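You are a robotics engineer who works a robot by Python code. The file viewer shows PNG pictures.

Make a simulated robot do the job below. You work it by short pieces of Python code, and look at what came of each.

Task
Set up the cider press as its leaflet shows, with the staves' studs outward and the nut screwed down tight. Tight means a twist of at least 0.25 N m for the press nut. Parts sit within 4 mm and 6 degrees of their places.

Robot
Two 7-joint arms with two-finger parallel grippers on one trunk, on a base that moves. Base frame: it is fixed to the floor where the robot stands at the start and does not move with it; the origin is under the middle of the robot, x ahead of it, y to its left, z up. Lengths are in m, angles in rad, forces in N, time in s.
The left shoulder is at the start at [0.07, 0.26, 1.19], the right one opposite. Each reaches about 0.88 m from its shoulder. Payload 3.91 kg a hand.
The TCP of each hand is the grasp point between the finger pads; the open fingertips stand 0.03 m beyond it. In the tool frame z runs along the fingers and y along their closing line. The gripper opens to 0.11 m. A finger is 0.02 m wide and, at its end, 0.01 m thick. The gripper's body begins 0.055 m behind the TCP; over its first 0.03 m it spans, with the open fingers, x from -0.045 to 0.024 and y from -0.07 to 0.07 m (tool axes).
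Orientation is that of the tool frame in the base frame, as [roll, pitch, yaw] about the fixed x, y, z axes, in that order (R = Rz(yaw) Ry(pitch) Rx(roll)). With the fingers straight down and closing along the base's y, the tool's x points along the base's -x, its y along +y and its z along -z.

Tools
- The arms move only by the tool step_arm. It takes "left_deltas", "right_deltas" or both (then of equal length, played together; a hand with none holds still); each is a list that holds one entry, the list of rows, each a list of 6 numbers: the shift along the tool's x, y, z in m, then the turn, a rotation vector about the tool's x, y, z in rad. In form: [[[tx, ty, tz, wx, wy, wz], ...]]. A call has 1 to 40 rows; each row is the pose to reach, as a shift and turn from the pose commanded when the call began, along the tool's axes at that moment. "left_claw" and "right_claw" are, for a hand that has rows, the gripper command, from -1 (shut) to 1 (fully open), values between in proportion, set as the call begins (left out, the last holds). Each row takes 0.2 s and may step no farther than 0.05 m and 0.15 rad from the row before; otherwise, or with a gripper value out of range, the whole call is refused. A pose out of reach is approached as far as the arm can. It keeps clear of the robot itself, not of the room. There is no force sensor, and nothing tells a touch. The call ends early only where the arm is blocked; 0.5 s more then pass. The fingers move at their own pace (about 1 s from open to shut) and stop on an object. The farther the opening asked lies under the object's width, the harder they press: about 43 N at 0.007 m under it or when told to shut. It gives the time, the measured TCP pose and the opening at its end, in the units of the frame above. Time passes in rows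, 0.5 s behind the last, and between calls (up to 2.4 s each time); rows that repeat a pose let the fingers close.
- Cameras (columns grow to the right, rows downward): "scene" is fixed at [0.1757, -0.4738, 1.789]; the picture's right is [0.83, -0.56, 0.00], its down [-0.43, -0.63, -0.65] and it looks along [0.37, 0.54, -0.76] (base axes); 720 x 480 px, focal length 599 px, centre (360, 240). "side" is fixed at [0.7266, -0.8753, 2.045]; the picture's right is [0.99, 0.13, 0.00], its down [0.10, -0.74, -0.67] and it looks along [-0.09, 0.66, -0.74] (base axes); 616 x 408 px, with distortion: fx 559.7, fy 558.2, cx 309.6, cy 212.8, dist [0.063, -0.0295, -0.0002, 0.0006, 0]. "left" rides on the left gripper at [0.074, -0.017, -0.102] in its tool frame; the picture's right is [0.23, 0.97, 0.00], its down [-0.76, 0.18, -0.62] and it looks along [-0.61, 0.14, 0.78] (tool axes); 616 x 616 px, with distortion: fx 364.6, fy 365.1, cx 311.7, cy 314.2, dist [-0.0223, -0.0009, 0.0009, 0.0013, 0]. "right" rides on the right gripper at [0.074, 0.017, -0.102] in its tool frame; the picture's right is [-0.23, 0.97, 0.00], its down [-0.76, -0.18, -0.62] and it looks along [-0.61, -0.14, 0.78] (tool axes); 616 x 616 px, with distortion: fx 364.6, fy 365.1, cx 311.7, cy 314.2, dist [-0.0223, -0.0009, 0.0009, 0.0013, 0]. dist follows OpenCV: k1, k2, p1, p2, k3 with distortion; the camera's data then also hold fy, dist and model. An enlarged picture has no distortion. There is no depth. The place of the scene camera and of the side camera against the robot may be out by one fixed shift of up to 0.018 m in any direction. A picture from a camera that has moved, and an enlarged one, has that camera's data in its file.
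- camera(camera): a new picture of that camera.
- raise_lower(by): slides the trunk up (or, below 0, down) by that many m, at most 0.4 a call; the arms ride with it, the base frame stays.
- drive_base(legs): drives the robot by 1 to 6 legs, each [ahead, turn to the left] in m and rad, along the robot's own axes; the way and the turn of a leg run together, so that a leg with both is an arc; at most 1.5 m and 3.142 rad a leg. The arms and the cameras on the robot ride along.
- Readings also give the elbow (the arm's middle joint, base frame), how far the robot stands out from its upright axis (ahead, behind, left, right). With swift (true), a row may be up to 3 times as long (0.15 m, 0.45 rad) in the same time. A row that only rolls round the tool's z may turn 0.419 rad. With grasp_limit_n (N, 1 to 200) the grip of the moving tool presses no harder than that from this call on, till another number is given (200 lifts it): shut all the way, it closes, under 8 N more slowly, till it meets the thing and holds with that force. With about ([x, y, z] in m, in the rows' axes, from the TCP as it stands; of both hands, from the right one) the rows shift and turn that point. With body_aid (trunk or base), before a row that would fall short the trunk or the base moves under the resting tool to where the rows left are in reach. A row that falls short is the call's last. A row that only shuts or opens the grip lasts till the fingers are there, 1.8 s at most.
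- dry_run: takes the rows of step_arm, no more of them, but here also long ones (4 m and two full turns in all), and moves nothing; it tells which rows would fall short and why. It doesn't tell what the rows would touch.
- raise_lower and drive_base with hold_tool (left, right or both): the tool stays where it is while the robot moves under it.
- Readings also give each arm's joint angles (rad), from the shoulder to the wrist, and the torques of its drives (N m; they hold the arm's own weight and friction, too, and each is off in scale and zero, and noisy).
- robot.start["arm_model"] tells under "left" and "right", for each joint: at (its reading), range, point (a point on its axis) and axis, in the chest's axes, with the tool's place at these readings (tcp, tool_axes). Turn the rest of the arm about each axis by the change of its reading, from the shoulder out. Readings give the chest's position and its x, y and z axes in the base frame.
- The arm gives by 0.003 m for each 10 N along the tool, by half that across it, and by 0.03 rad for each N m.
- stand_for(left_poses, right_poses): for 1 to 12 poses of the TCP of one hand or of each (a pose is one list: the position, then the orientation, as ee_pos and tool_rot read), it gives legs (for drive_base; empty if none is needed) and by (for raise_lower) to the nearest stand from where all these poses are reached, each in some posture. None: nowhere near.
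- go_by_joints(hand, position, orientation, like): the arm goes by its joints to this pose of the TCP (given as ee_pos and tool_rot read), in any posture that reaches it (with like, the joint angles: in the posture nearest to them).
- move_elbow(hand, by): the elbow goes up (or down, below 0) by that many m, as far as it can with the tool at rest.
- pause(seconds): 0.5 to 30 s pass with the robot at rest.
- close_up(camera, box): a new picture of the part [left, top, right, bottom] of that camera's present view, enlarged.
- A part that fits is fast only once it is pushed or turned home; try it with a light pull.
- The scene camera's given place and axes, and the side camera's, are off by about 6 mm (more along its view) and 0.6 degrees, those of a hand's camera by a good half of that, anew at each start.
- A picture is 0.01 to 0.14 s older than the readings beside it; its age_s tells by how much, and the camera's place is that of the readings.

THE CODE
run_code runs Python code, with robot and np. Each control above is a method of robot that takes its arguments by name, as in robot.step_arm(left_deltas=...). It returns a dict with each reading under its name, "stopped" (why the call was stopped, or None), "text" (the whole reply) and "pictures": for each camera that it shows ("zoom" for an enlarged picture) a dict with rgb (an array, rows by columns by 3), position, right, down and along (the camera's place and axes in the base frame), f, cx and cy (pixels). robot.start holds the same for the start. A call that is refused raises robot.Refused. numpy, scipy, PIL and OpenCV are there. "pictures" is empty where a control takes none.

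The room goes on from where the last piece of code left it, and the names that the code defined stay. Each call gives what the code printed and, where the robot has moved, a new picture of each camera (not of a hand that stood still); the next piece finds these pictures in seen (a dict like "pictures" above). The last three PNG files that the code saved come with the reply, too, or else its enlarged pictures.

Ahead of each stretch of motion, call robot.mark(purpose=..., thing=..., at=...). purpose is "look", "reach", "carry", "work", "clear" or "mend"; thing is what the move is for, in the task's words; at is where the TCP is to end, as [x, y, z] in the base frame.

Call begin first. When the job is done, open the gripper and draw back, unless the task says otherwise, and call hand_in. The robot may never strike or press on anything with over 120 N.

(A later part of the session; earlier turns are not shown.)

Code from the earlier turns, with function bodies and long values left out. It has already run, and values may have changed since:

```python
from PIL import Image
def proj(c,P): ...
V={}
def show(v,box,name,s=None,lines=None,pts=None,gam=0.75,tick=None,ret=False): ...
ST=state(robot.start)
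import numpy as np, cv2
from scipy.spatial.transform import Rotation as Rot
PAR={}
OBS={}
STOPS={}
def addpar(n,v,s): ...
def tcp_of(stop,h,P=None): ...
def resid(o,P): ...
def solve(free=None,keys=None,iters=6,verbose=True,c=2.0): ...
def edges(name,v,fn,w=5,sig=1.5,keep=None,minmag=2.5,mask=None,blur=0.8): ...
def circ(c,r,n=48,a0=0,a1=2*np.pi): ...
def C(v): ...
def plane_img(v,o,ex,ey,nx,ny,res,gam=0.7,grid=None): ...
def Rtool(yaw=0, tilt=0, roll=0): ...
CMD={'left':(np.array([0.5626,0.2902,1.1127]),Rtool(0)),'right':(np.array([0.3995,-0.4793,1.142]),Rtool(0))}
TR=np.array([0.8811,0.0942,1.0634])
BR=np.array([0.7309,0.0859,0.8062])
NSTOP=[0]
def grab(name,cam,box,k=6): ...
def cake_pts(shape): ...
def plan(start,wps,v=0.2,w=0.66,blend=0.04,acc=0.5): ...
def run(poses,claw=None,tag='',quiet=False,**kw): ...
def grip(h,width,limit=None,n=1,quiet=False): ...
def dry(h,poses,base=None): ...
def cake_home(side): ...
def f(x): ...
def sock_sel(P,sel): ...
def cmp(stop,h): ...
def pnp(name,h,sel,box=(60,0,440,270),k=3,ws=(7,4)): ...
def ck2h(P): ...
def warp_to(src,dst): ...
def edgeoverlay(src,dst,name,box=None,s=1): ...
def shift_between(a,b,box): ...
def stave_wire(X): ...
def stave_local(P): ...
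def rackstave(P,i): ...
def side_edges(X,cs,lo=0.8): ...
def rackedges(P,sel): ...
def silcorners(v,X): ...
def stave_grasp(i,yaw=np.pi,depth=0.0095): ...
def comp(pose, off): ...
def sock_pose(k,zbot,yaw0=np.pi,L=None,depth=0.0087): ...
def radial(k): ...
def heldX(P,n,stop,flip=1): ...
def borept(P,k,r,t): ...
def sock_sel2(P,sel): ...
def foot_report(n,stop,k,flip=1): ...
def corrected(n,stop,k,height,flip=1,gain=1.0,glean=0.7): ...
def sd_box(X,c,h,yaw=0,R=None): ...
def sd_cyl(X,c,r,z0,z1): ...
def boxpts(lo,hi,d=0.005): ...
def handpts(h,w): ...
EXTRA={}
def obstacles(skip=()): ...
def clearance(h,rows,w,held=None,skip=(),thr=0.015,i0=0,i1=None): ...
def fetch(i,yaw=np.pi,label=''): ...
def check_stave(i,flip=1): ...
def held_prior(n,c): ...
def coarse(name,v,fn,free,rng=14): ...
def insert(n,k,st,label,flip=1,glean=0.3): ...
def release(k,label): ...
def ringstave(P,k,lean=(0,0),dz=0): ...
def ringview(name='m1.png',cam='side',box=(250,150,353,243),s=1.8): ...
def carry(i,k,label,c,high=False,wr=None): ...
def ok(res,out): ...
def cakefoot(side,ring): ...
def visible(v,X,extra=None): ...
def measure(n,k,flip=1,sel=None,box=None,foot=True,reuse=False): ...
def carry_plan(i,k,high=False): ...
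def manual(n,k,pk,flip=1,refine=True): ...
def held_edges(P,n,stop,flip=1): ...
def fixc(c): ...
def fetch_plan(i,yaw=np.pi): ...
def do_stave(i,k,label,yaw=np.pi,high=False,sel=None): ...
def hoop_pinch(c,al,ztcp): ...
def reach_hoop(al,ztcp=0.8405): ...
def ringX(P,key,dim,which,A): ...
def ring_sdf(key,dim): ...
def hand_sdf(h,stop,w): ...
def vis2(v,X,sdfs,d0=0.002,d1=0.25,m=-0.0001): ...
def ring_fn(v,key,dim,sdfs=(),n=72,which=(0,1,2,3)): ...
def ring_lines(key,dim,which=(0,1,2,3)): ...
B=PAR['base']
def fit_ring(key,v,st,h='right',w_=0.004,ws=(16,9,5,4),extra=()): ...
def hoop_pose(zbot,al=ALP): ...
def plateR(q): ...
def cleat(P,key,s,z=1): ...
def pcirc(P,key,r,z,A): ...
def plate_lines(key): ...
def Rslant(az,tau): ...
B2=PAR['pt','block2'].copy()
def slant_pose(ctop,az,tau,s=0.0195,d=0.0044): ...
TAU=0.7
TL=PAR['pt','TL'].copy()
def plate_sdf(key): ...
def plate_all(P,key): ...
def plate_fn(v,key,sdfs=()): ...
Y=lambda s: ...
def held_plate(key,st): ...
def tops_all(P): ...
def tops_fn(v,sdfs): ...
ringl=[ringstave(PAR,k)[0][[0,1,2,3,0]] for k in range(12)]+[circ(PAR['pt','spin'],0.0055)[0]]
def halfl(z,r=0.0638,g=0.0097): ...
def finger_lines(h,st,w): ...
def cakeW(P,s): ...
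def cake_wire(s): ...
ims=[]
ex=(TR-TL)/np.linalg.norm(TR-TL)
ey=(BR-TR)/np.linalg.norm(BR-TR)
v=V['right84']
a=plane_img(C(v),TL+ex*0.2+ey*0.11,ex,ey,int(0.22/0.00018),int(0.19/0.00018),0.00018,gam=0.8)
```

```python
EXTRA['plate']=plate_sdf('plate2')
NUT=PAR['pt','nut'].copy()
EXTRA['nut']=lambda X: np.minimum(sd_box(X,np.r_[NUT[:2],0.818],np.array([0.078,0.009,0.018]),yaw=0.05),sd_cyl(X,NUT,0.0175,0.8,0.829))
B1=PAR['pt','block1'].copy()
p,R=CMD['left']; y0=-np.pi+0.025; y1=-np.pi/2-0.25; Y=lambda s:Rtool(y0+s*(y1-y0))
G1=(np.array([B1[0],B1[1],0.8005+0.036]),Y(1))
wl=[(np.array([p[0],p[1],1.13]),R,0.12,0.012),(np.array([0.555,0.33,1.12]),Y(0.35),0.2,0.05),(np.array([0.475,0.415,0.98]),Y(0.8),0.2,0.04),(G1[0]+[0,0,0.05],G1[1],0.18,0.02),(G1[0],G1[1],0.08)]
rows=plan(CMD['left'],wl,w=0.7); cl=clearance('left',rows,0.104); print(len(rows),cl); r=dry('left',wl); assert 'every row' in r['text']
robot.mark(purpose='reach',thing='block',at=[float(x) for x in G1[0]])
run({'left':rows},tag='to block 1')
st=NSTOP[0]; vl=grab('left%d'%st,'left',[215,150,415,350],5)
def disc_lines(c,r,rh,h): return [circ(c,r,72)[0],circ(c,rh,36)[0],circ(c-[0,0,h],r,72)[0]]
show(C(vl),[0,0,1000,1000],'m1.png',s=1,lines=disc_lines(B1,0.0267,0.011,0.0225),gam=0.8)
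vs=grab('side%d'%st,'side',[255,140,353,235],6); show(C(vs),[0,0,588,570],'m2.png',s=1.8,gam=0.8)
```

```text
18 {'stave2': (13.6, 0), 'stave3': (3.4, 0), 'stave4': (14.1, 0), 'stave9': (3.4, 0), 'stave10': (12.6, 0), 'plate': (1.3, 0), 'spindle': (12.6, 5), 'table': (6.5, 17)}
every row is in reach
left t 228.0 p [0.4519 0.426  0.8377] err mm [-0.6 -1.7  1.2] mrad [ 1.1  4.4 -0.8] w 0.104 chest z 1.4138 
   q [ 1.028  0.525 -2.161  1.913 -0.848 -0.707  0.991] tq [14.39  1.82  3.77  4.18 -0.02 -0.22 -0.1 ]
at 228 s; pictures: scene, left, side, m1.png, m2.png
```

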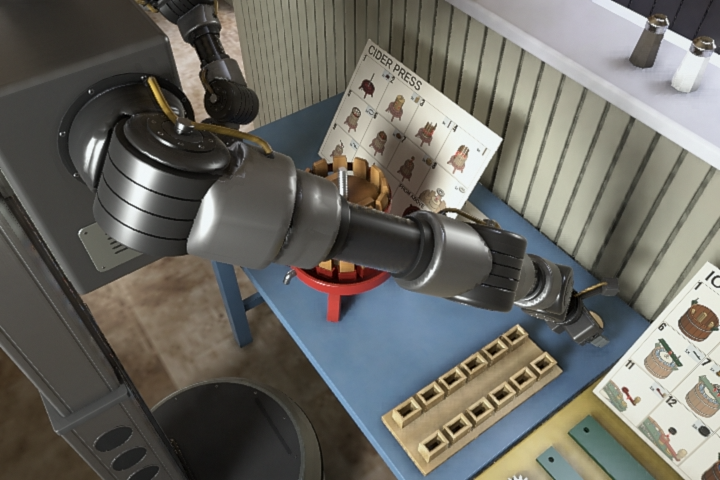

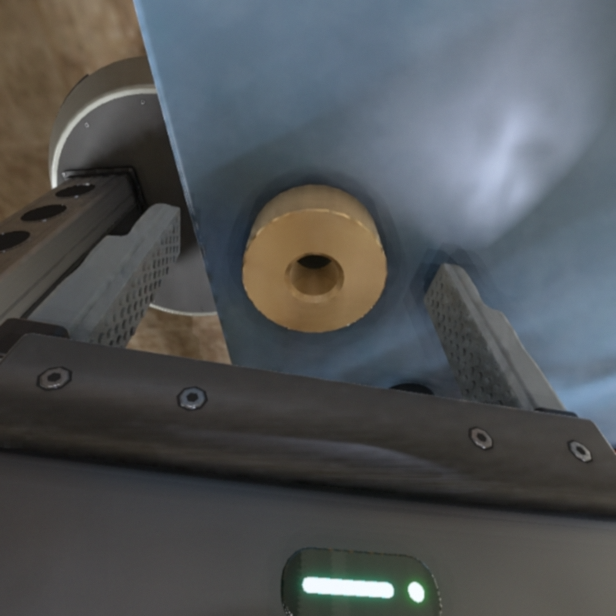

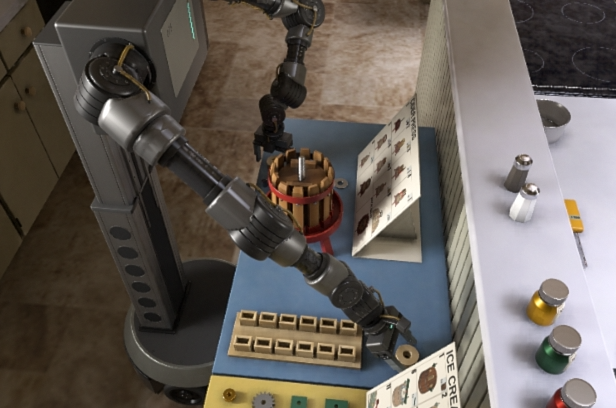

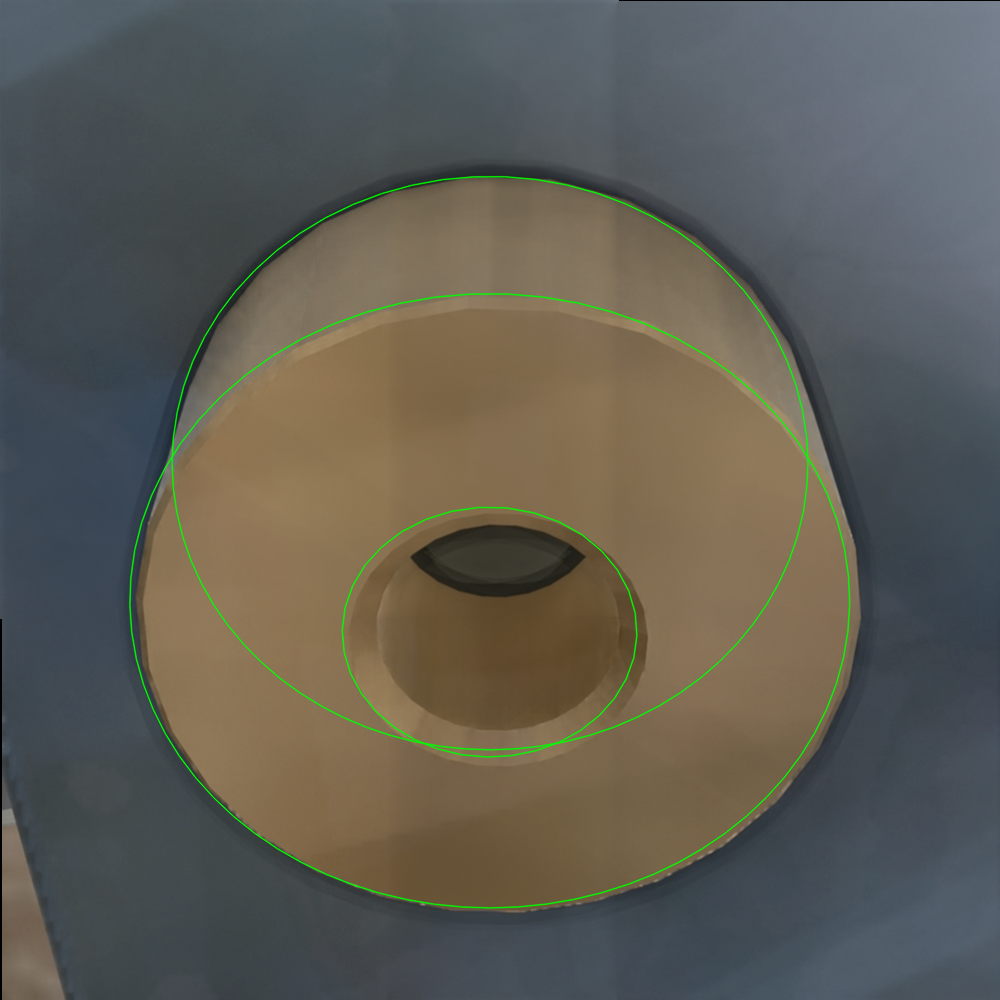

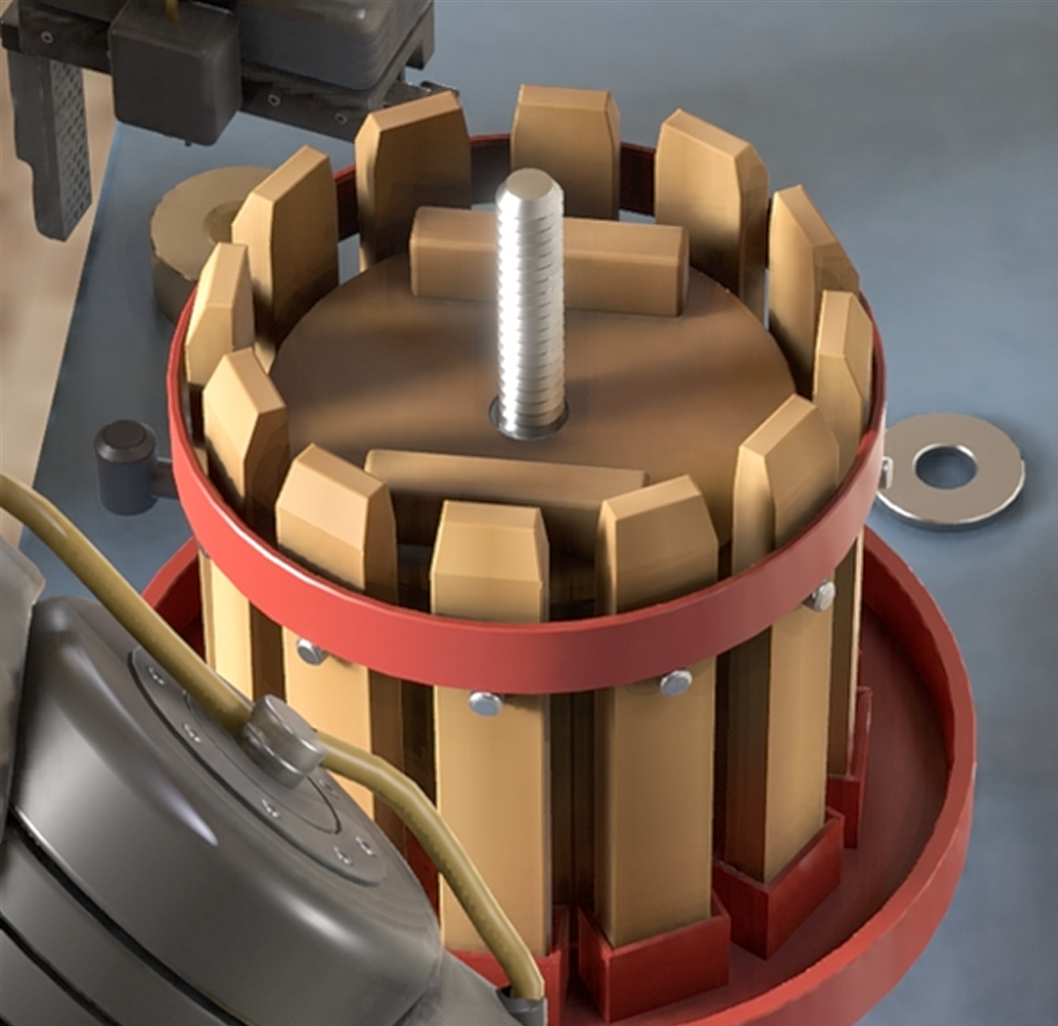

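```python
addpar('blockd',[0.011,0.0268,0.023],[0.0003,0.0003,0.0006])
def fit_disc(key,dim,views,sdfs,ws=(12,6,4),which=(0,1,3),free=(),n=48):
    for w in ws:
        ks=[]
        for i,vv in enumerate(views):
            fn=ring_fn(vv,key,dim,sdfs,n=n,which=which); ks.append(('e',key,i)); edges(ks[-1],vv,fn,w=w if i==0 else min(w,4))
        solve(free=[key]+list(free),keys=ks,iters=4,verbose=False)
    res=[round(float(np.median(np.abs(resid(OBS[k],PAR)))),2) for k in ks]
    for k in ks: del OBS[k]
    print(key,np.round(PAR[key],4),np.round(PAR[dim],4),'res',res)
    return ring_fn(views[0],key,dim,sdfs,n=n,which=which)
addpar('b1',np.r_[B1,0,0],[0.002,0.002,0.001,0.003,0.003])
fit_disc('b1','blockd',[vl],[],free=['blockd'])
p,R=tcp_of(st,'left'); BC=R.T@(PAR['b1'][:3]-p); print('block top in tool',BC); BC[1]=0.0; HB=PAR['blockd'][2]
SP=PAR['pt','spin'].copy()
G=CMD['left']; y0=-np.pi/2-0.25; y1=-np.pi/2; Y=lambda s:Rtool(y0+s*(y1-y0))
T=(SP+[0,0,0.007+HB]-Y(1)@BC+[0.0008,-0.0005,0.0005],Y(1))
wl=[(G[0]+[0,0,0.04],G[1],0.1,0.015),(np.array([0.49,0.40,1.02]),Y(0.4),0.22,0.05),(np.array([0.555,0.27,1.14]),Y(0.8),0.22,0.04),(T[0]+[-0.001,0.004,0.012],T[1],0.15,0.01),(T[0],T[1],0.05)]
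A=np.linspace(0,2*np.pi,32); BP=np.vstack([BC+np.stack([r*np.cos(A),r*np.sin(A),0*A+z],1) for r in(0.0095,0.018,0.027) for z in(0,HB)])
rows=plan(CMD['left'],wl,w=0.7); cl=clearance('left',rows,0.054,BP,i0=2); print(len(rows),cl); r=dry('left',wl); assert 'every row' in r['text'] and all(v[0]>5 for v in cl.values())
grip('left',0.0); assert 0.05<ST['left']['w']<0.056
robot.mark(purpose='carry',thing='block',at=[float(SP[0]),float(SP[1]),float(1.010+HB+BC[2])])
run({'left':rows},tag='block over')
st=NSTOP[0]; vl=grab('left%d'%st,'left',[100,0,540,400],3); vs=grab('side%d'%st,'side',[255,105,353,215],6)
p,R=tcp_of(st,'left'); addpar('b1h',np.r_[p+R@BC,0,0],[0.002,0.002,0.001,0.01,0.01])
show(C(vl),[0,0,1320,1200],'m1.png',s=0.9,lines=ring_lines('b1h','blockd',(0,1,3))+ringl+plate_lines('plate2')[1:4:2],gam=0.7)
show(C(vs),[0,0,588,660],'m2.png',s=1.6,lines=ring_lines('b1h','blockd',(1,3))+ringl[-1:])
```

```text
b1 [ 0.4532  0.4273  0.8233  0.0055 -0.0006] [0.0111 0.0268 0.023 ] res [0.82]
block top in tool [0.001  0.0007 0.0134]
14 {'spindle': (7.9, 13)}
every row is in reach
left t 229.4 p [0.4527 0.4282 0.8378] err mm [0.2 0.5 1.3] mrad [-1.   4.  -0.8] w 0.0524 chest z 1.4138 
   q [ 1.026  0.529 -2.159  1.911 -0.845 -0.709  0.984] tq [13.5   1.56  3.44  4.51 -0.18 -0.1  -0.03]
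left t 232.7 p [0.5785 0.17   1.1259] err mm [ 0.7 -0.8 -1.4] mrad [ 1.   1.6 -2.8] w 0.0524 chest z 1.4143 
   q [ 1.751 -0.126 -1.869  1.817 -1.22   0.099  1.911] tq [19.    1.04  6.48 -0.74 -0.04 -0.2  -0.06]
at 233 s; pictures: scene, left, side, m1.png, m2.png
```

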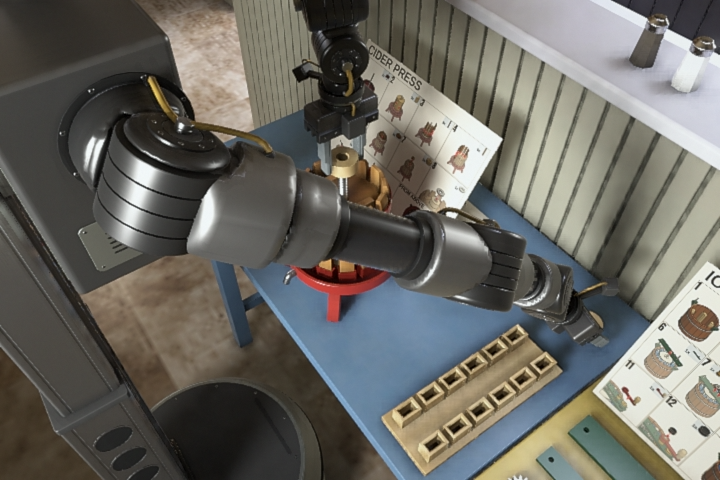

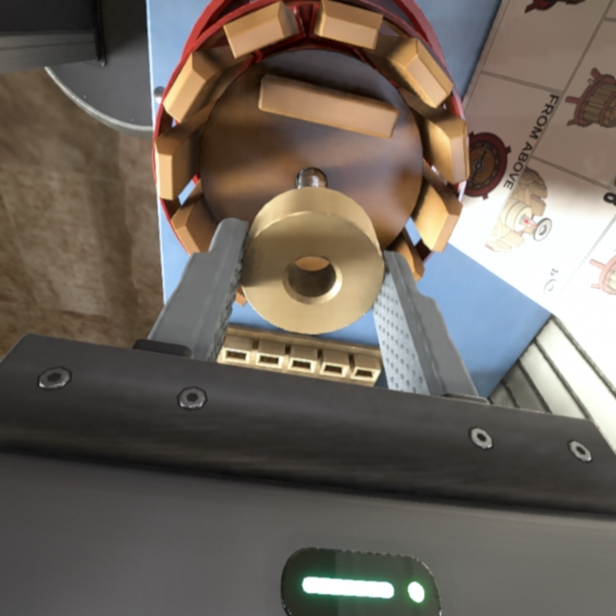

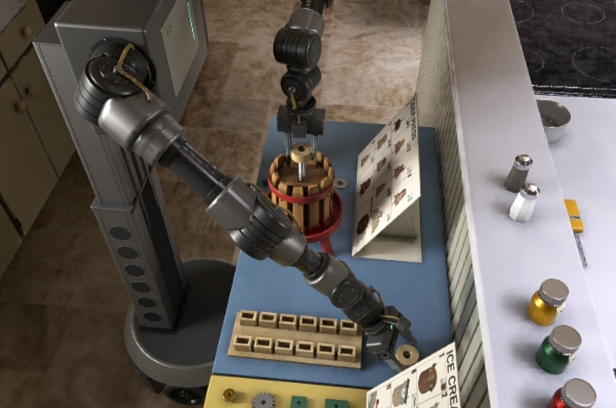

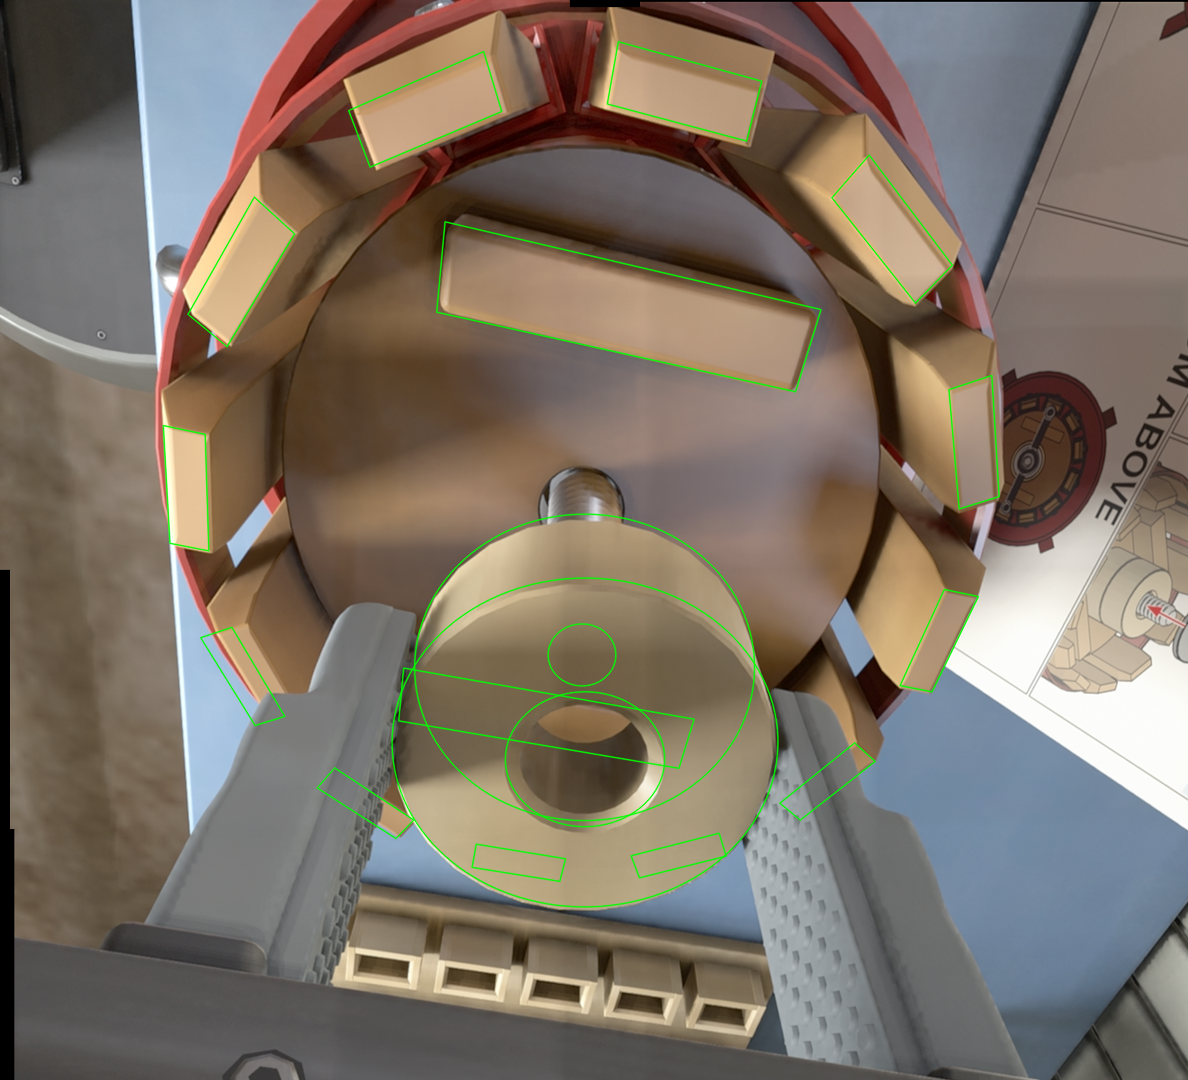

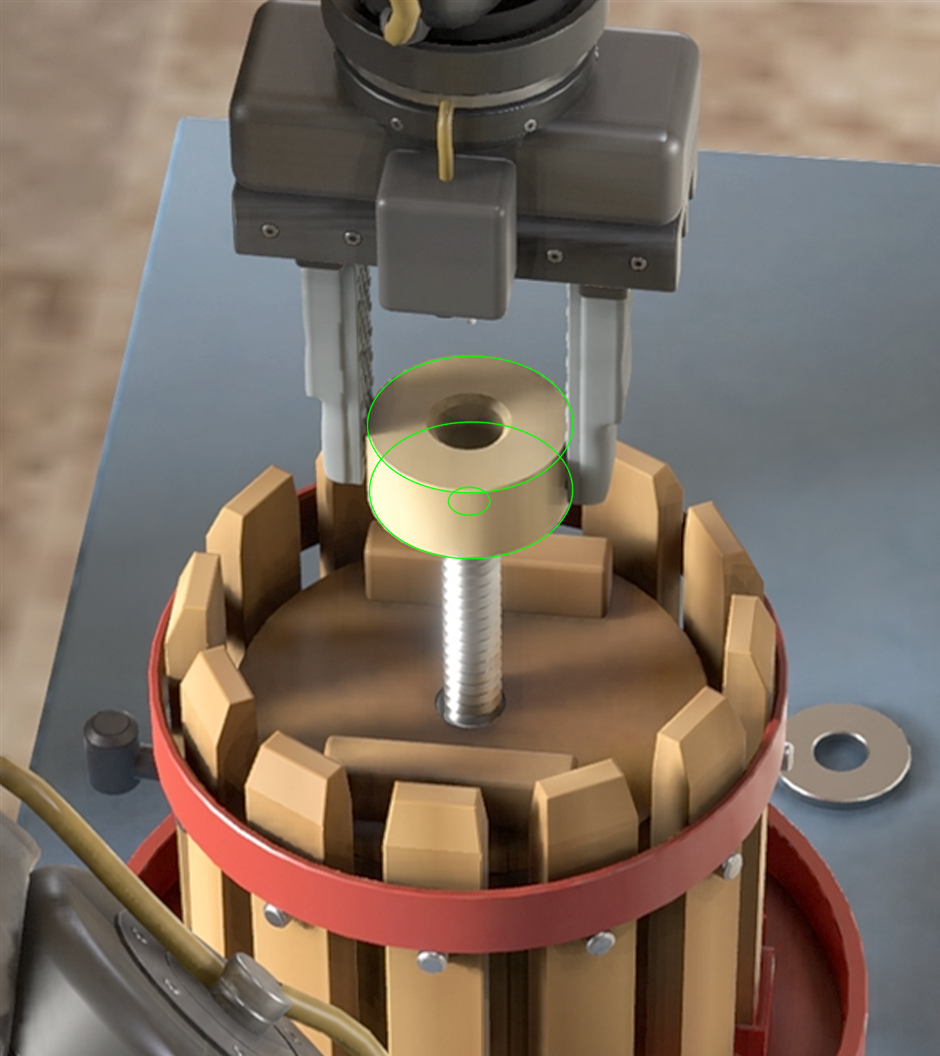

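```python
def refine_hand(h,st,v,sdfs,ws=(7,4,3)):
    for w in ws:
        f3=tops_fn(v,sdfs); edges(('e','tops'),v,f3,w=w); solve(free=[('tcp',st,h)],keys=[('e','tops')],iters=4,verbose=False)
    print('tops',len(OBS['e','tops'][2]),round(float(np.median(np.abs(resid(OBS['e','tops'],PAR)))),2)); del OBS['e','tops']; cmp(st,h)
hs=hand_sdf('left',st,0.0524)
refine_hand('left',st,vl,[hs,lambda Y:sd_cyl(Y,PAR['b1h'],0.027,PAR['b1h'][2]-0.023,PAR['b1h'][2])])
p,R=tcp_of(st,'left'); addpar('b1h',np.r_[p+R@BC,0,0],[0.002,0.002,0.001,0.01,0.01])
fit_disc('b1h','blockd',[vl,vs],[hs],ws=(7,4,3))
q=PAR['b1h']; bot=q[:3]-HB*Rot.from_rotvec([q[3],q[4],0]).as_matrix()[:,2]; d=SP-bot; print('spindle tip - block bottom',np.round(1000*d,2))
assert np.linalg.norm(d[:2])<0.003 and -0.01<d[2]<-0.003
p0,R0=CMD['left']; pc=p0+[d[0],d[1],0]; h=-d[2]
run({'left':[(pc+[0,0,z],R0) for z in (-h+0.004,-h+0.001,-h-0.002,-h-0.006,-h-0.010)]},tag='thread block')
e=ST['left']['p'][2]-CMD['left'][0][2]; assert e<0.0025
D=1.0103-bot[2]-0.0008; z0=-h-0.010
run({'left':[(pc+[0,0,z0+(D-z0)*s],R0) for s in (0.12,0.33,0.56,0.76,0.9,0.97,1.0)]},tag='lower block')
print('block bottom now',bot[2]+ST['left']['p'][2]-STOPS[st]['left']['p_read'][2])
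```

```text
tops 90 0.93
97 left read [ 1.1  0.2 -0.2] [-1.4  0.6 -2.6] cam [-0.2 -1.  -0.6] [-0.3 -0.3 -1.8] cmd (array([0.4, 0.9, 1.2]), array([-2.4, -1. ,  0.1]))
b1h [ 0.5774  0.1701  1.1131  0.0043 -0.0002] [0.0111 0.0268 0.023 ] res [0.49, 0.4]
spindle tip - block bottom [-0.44  2.05 -6.7 ]
left t 234.2 p [0.5782 0.1726 1.1101] err mm [ 0.8 -0.2 -0.5] mrad [ 2.   1.6 -2.8] w 0.0524 chest z 1.4126 
   q [ 1.717 -0.126 -1.894  1.808 -1.208  0.065  1.901] tq [18.89  0.98  6.31 -0.96 -0.09 -0.11 -0.13]
left t 235.8 p [0.5783 0.1721 1.0483] err mm [ 0.9 -0.7  1.6] mrad [ 2.   1.6 -3.8] w 0.0524 chest z 1.4145 
   q [ 1.599 -0.152 -1.995  1.721 -1.145 -0.031  1.836] tq [16.39 -0.72  4.51 -0.39 -0.02 -0.21 -0.02]
block bottom now 1.012461914797236
at 236 s; pictures: scene, left, side
```

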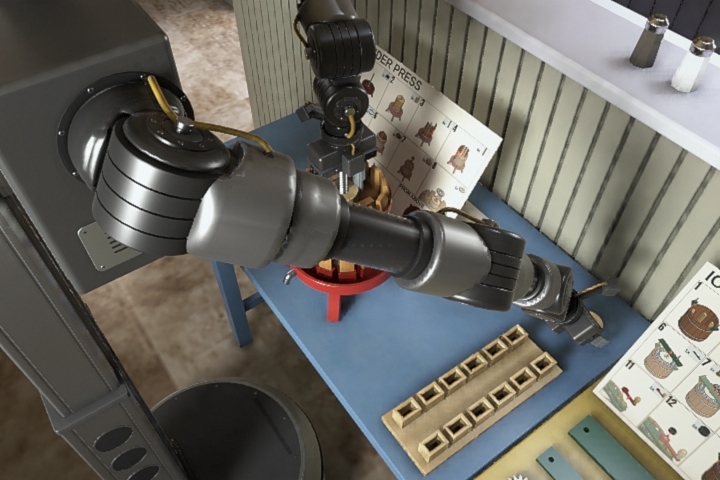

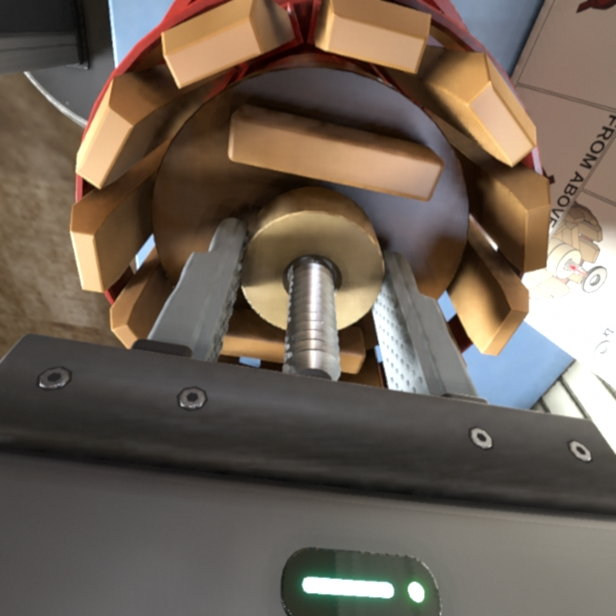

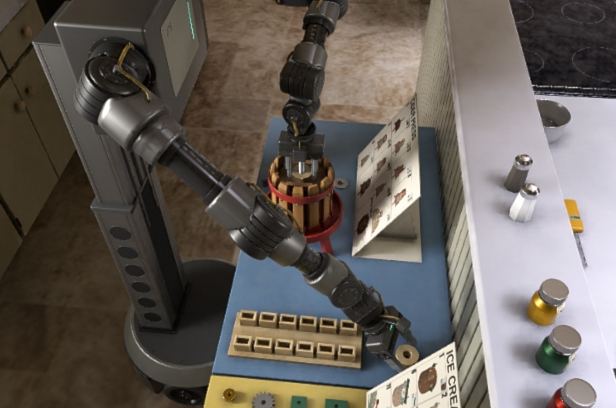

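```python
st=NSTOP[0]; vr=grab('right%d'%st,'right',[225,180,415,365],5)
addpar('b2',np.r_[B2[:2],0.8235,0,0],[0.002,0.002,0.001,0.003,0.003])
fn=fit_disc('b2','blockd',[vr],[],ws=(20,10,5),which=(0,1))
p,R=tcp_of(st,'right'); BC2=R.T@(PAR['b2'][:3]-p); print('block 2 top in tool',BC2,'nominal',Rslant(0,TAU).T@[0,0,0.003]+[0,0,0.0195])
show(C(vr),[0,0,950,925],'m1.png',s=0.8,pts=fn(PAR)[0],gam=0.8)
addpar('nutp',[0.5048,0.3237,0.8286,0.05],[0.002,0.002,0.002,0.05])
addpar('nutd',[0.0173,0.0087,0.028,0.068,0.0085,0.007,-0.02,-0.010,0.005],[0.0005,0.0005,0.002,0.002,0.001,0.004,0.005,0.005,0.001]) # hub r, bore r, height, knob at, knob r, knob top, knob bottom, arm z, arm r
def nut_lines(key):
    q=PAR[key]; d=PAR['nutd']; e=np.array([np.cos(q[3]),np.sin(q[3]),0]); t=np.array([-e[1],e[0],0]); c=q[:3]; Z=np.array([0,0,1.])
    L=[circ(c,d[0])[0],circ(c,d[1])[0],circ(c-Z*d[2],d[0])[0]]
    for s in(-1,1):
        k=c+s*d[3]*e; L+=[circ(k+Z*d[5],0.0057)[0],circ(k+Z*(d[5]-0.003),d[4])[0],circ(k+Z*d[6],d[4])[0]]
        for a in np.arange(4)*np.pi/2: o=d[8]*(np.cos(a)*t+np.sin(a)*Z)+Z*d[7]; L.append(np.array([c+s*d[0]*e+o,k-s*d[4]*e+o]))
    return L
ims=[np.array(show(C(V['left87n']),[50,70,850,620],'x',s=1.1,lines=nut_lines('nutp'),gam=0.5,ret=True))]
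v=V['scene0']; c=proj(C(v),NUT[None])[0]; ims.append(np.array(show(C(v),[c[0]-200,c[1]-110,c[0]+200,c[1]+140],'x',s=2.2,lines=nut_lines('nutp'),gam=0.5,ret=True)))
Image.fromarray(np.vstack([a[:,:880] for a in ims])).save('m2.png')
```

```text
b2 [ 0.8823 -0.2047  0.8235 -0.0012  0.0024] [0.0111 0.0268 0.023 ] res [0.36]
block 2 top in tool [ 0.0014 -0.001   0.0173] nominal [ 0.0019 -0.      0.0172]
at 236 s; pictures: m1.png, m2.png
```

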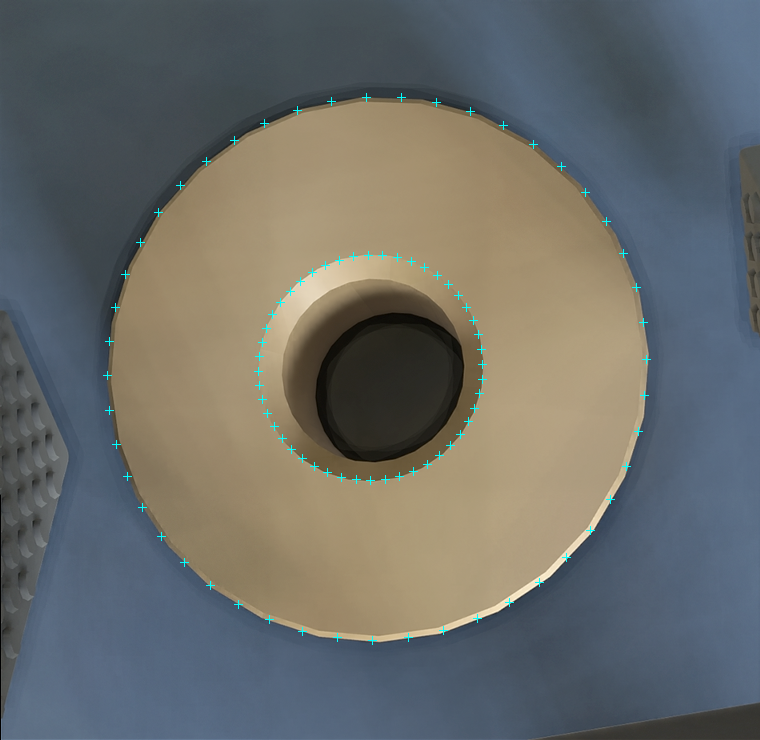

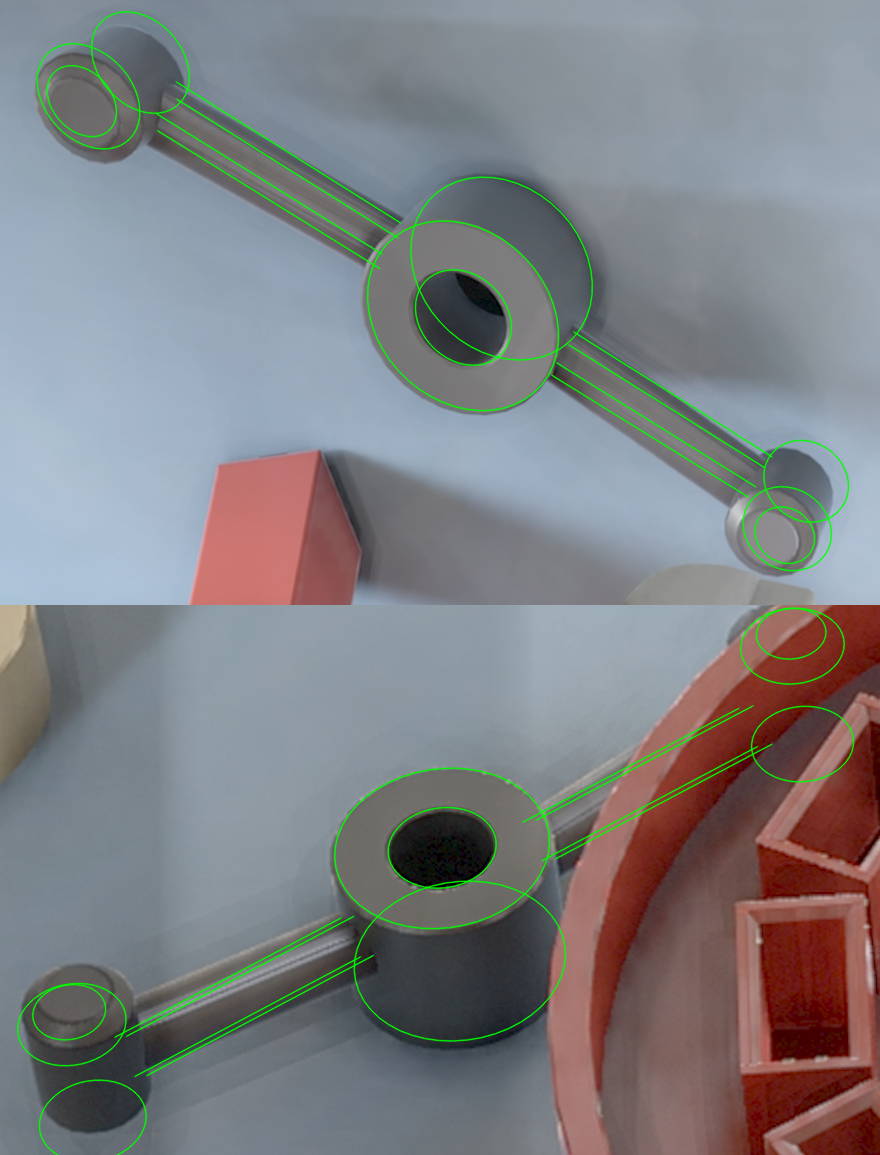

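```python
EXTRA['b1']=lambda X: sd_cyl(X,SP,0.027,1.010,1.034)
WS=PAR['pt','washer'].copy(); p,R=CMD['left']; yW=-np.pi/2-0.45
GW=(np.array([WS[0],WS[1],0.8005+0.03+0.008]),Rtool(yW))
wl=[(np.array([p[0],p[1],1.105]),R,0.12,0.012),(np.array([0.59,0.28,1.11]),Rtool(-np.pi/2-0.1),0.2,0.04),(np.array([0.655,0.36,1.0]),Rtool(yW+0.1),0.2,0.04),(GW[0]+[0,0,0.05],GW[1],0.18,0.02),(GW[0],GW[1],0.08)]
rl=plan(CMD['left'],wl); cl=clearance('left',rl,0.064); print(len(rl),cl); r=dry('left',wl); assert 'every row' in r['text']
BC2[1]=0; AZ=1.15; R2=Rslant(AZ,TAU); G=CMD['right']
T2=(SP+[0,0,0.007+HB]-R2@BC2+[-0.0004,-0.001,0],R2); Zt=lambda s:Rslant(-0.22+s*(AZ+0.22),TAU)
wr=[(G[0]+[-0.003,0,0.04],G[1],0.1,0.015),(np.array([0.77,-0.13,1.0]),Zt(0.3),0.2,0.06),(np.array([0.63,0.04,1.135]),Zt(0.75),0.2,0.05),(T2[0]+[0.002,-0.004,0.012],T2[1],0.15,0.01),(T2[0],T2[1],0.05)]
Rb=Rslant(0,TAU).T; BP2=np.vstack([BC2+np.stack([r*np.cos(A),r*np.sin(A),0*A-z],1)@Rb.T for r in(0.0095,0.018,0.027) for z in(0,HB)])
rr=plan(CMD['right'],wr); cr=clearance('right',rr,0.054,BP2,i0=2); print(len(rr),cr); r=dry('right',wr); print(r['text'][:100])
print(clearance('right',[(T2[0]+[0,0,-0.0565],T2[1])],0.066))
N=max(len(rr),len(rl)); rr2=[rr[0]]*0+rr+[rr[-1]]*(N-len(rr)); rl2=rl+[rl[-1]]*(N-len(rl))
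print([round(float(np.linalg.norm(a[0]-b[0])),2) for a,b in zip(rr2,rl2)])
```

```text
16 {'plate': (10.1, 0), 'b1': (4.6, 0), 'leaflet': (7.0, 15), 'table': (8.5, 15)}
every row is in reach
19 {'spindle': (7.4, 18)}
right hand would fall short: row 4, 5 (row 4: the arm would meet the other arm; short by 0.025 m and 0.07 rad; the last pose is in reach with the trunk moved by -0.3 m; with body_aid the robot looks for a place from which the rows are in reach)
right hand would fall short: row 4, 5 (row 4: the arm would meet the other arm; short by 0.025 m and
{'cakes': (13.3, 0), 'stave9': (3.8, 0), 'stave10': (-5.8, 0), 'stud10': (-0.4, 0), 'stave11': (5.8, 0), 'hoop': (-1.5, 0), 'plate': (9.9, 0), 'b1': (8.4, 0)}
[0.52, 0.52, 0.51, 0.5, 0.49, 0.48, 0.46, 0.44, 0.43, 0.42, 0.41, 0.42, 0.42, 0.42, 0.41, 0.41, 0.39, 0.38, 0.37]
at 236 s; pictures: scene, side
```

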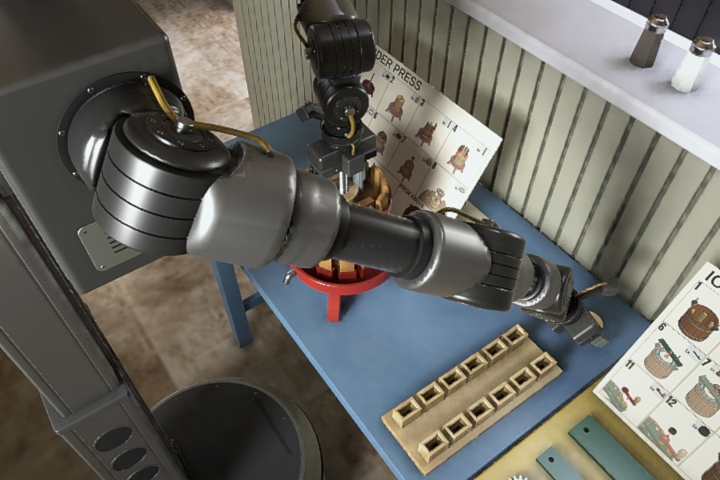

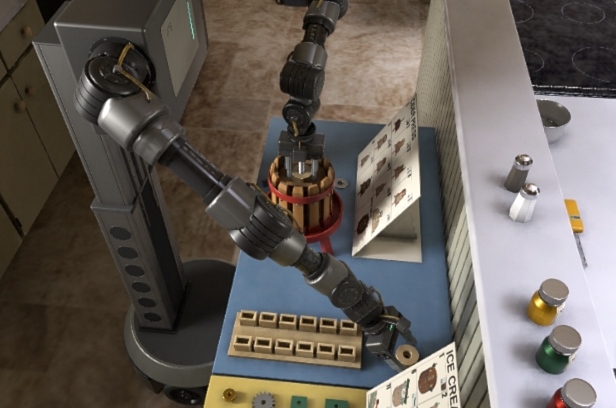

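```python
def dl(h,rows):
    p0,R0=CMD[h]; return [[[float(x) for x in np.r_[R0.T@(p-p0),Rot.from_matrix(R0.T@R).as_rotvec()]] for p,R in rows]]
r=robot.dry_run(left_deltas=dl('left',rl2),right_deltas=dl('right',rr2)); print(r['text'][:400])
sv=CMD['right']; CMD['right']=T2
print(clearance('right',[(T2[0]+[0,0,-0.03],T2[1]),(T2[0]+[0,0,-0.0565],T2[1])],0.066)); CMD['right']=sv
```

```text
every row is in reach
{'b1': (8.4, 1)}
at 236 s; pictures: scene, side
```

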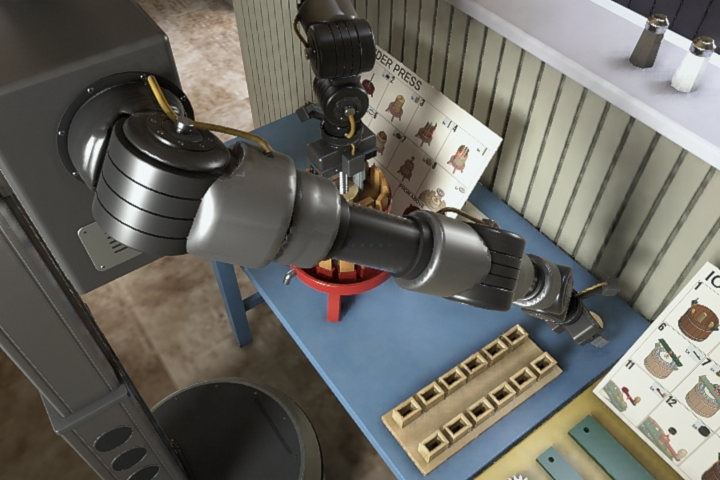

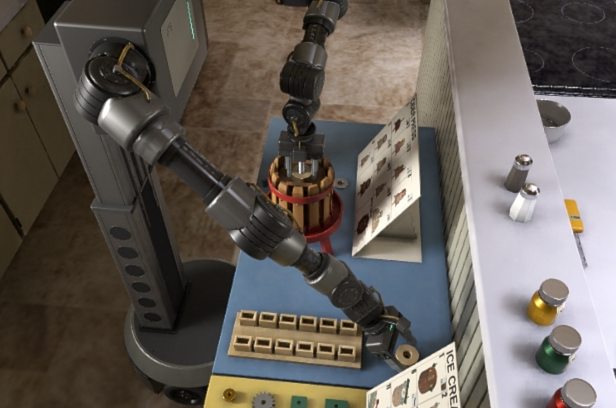

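```python
robot.mark(purpose='clear',thing='block',at=[float(x) for x in wl[0][0]])
run({'left':[CMD['left']],'right':[CMD['right']]},{'left':0.064,'right':0.0},tag='swap grips')
assert 0.05<ST['right']['w']<0.056 and ST['left']['w']>0.06
robot.mark(purpose='carry',thing='second block',at=[float(x) for x in T2[0]+[0,0,-0.0565]])
run({'left':rl2,'right':rr2},tag='block 2 over')
st=NSTOP[0]; vr=grab('right%d'%st,'right',[110,70,520,400],3); vs=grab('side%d'%st,'side',[255,105,353,215],6)
p,R=tcp_of(st,'right'); nn=R@Rb@[0,0,1.]; addpar('b2h',np.r_[p+R@BC2,-nn[1],nn[0]],[0.002,0.002,0.002,0.03,0.03])
show(C(vr),[0,0,1230,990],'m1.png',s=0.95,lines=ring_lines('b2h','blockd',(0,1))+ringl,gam=0.7)
show(C(vs),[0,0,588,660],'m2.png',s=1.6,lines=ring_lines('b2h','blockd',(1,3))+ringl[-1:])
```

```text
left t 237.0 p [0.5772 0.1725 1.0452] err mm [-0.2 -0.3 -1.5] mrad [ 2.   1.6 -3.8] w 0.0634 chest z 1.4143 
   q [ 1.595 -0.15  -1.997  1.723 -1.143 -0.037  1.838] tq [19.9  -0.02  6.3  -0.23 -0.13 -0.09 -0.06]
right t 237.0 p [ 0.8693 -0.2029  0.836 ] err mm [-0.4 -1.   1.7] mrad [-4.2  0.9  5.4] w 0.0527 chest z 1.4143 
   q [ 1.023  0.415 -2.136  0.621 -0.154 -0.23  -0.86 ] tq [18.28  3.7   4.01 -1.71  1.31 -0.44  0.09]
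left t 241.3 p [0.6667 0.3738 0.8381] err mm [-2.   0.8 -0.4] mrad [ 2.  -2.7 -1.8] w 0.0634 chest z 1.4143 
   q [ 1.204  0.22  -2.159  1.232 -0.834 -0.138  0.599] tq [20.6  -0.97  4.84  0.16 -0.15 -0.14 -0.12]
right t 241.3 p [0.5727 0.1591 1.1249] err mm [ 1.1 -1.  -0.9] mrad [-0.5 -6.1 -2.9] w 0.0527 chest z 1.4143 
   q [ 1.62   0.483 -2.044  2.358 -0.538 -0.649 -1.208] tq [14.96 -0.28  9.12  1.28  1.67 -0.25  0.05]
at 241 s; pictures: scene, right, left, side, m1.png, m2.png
```

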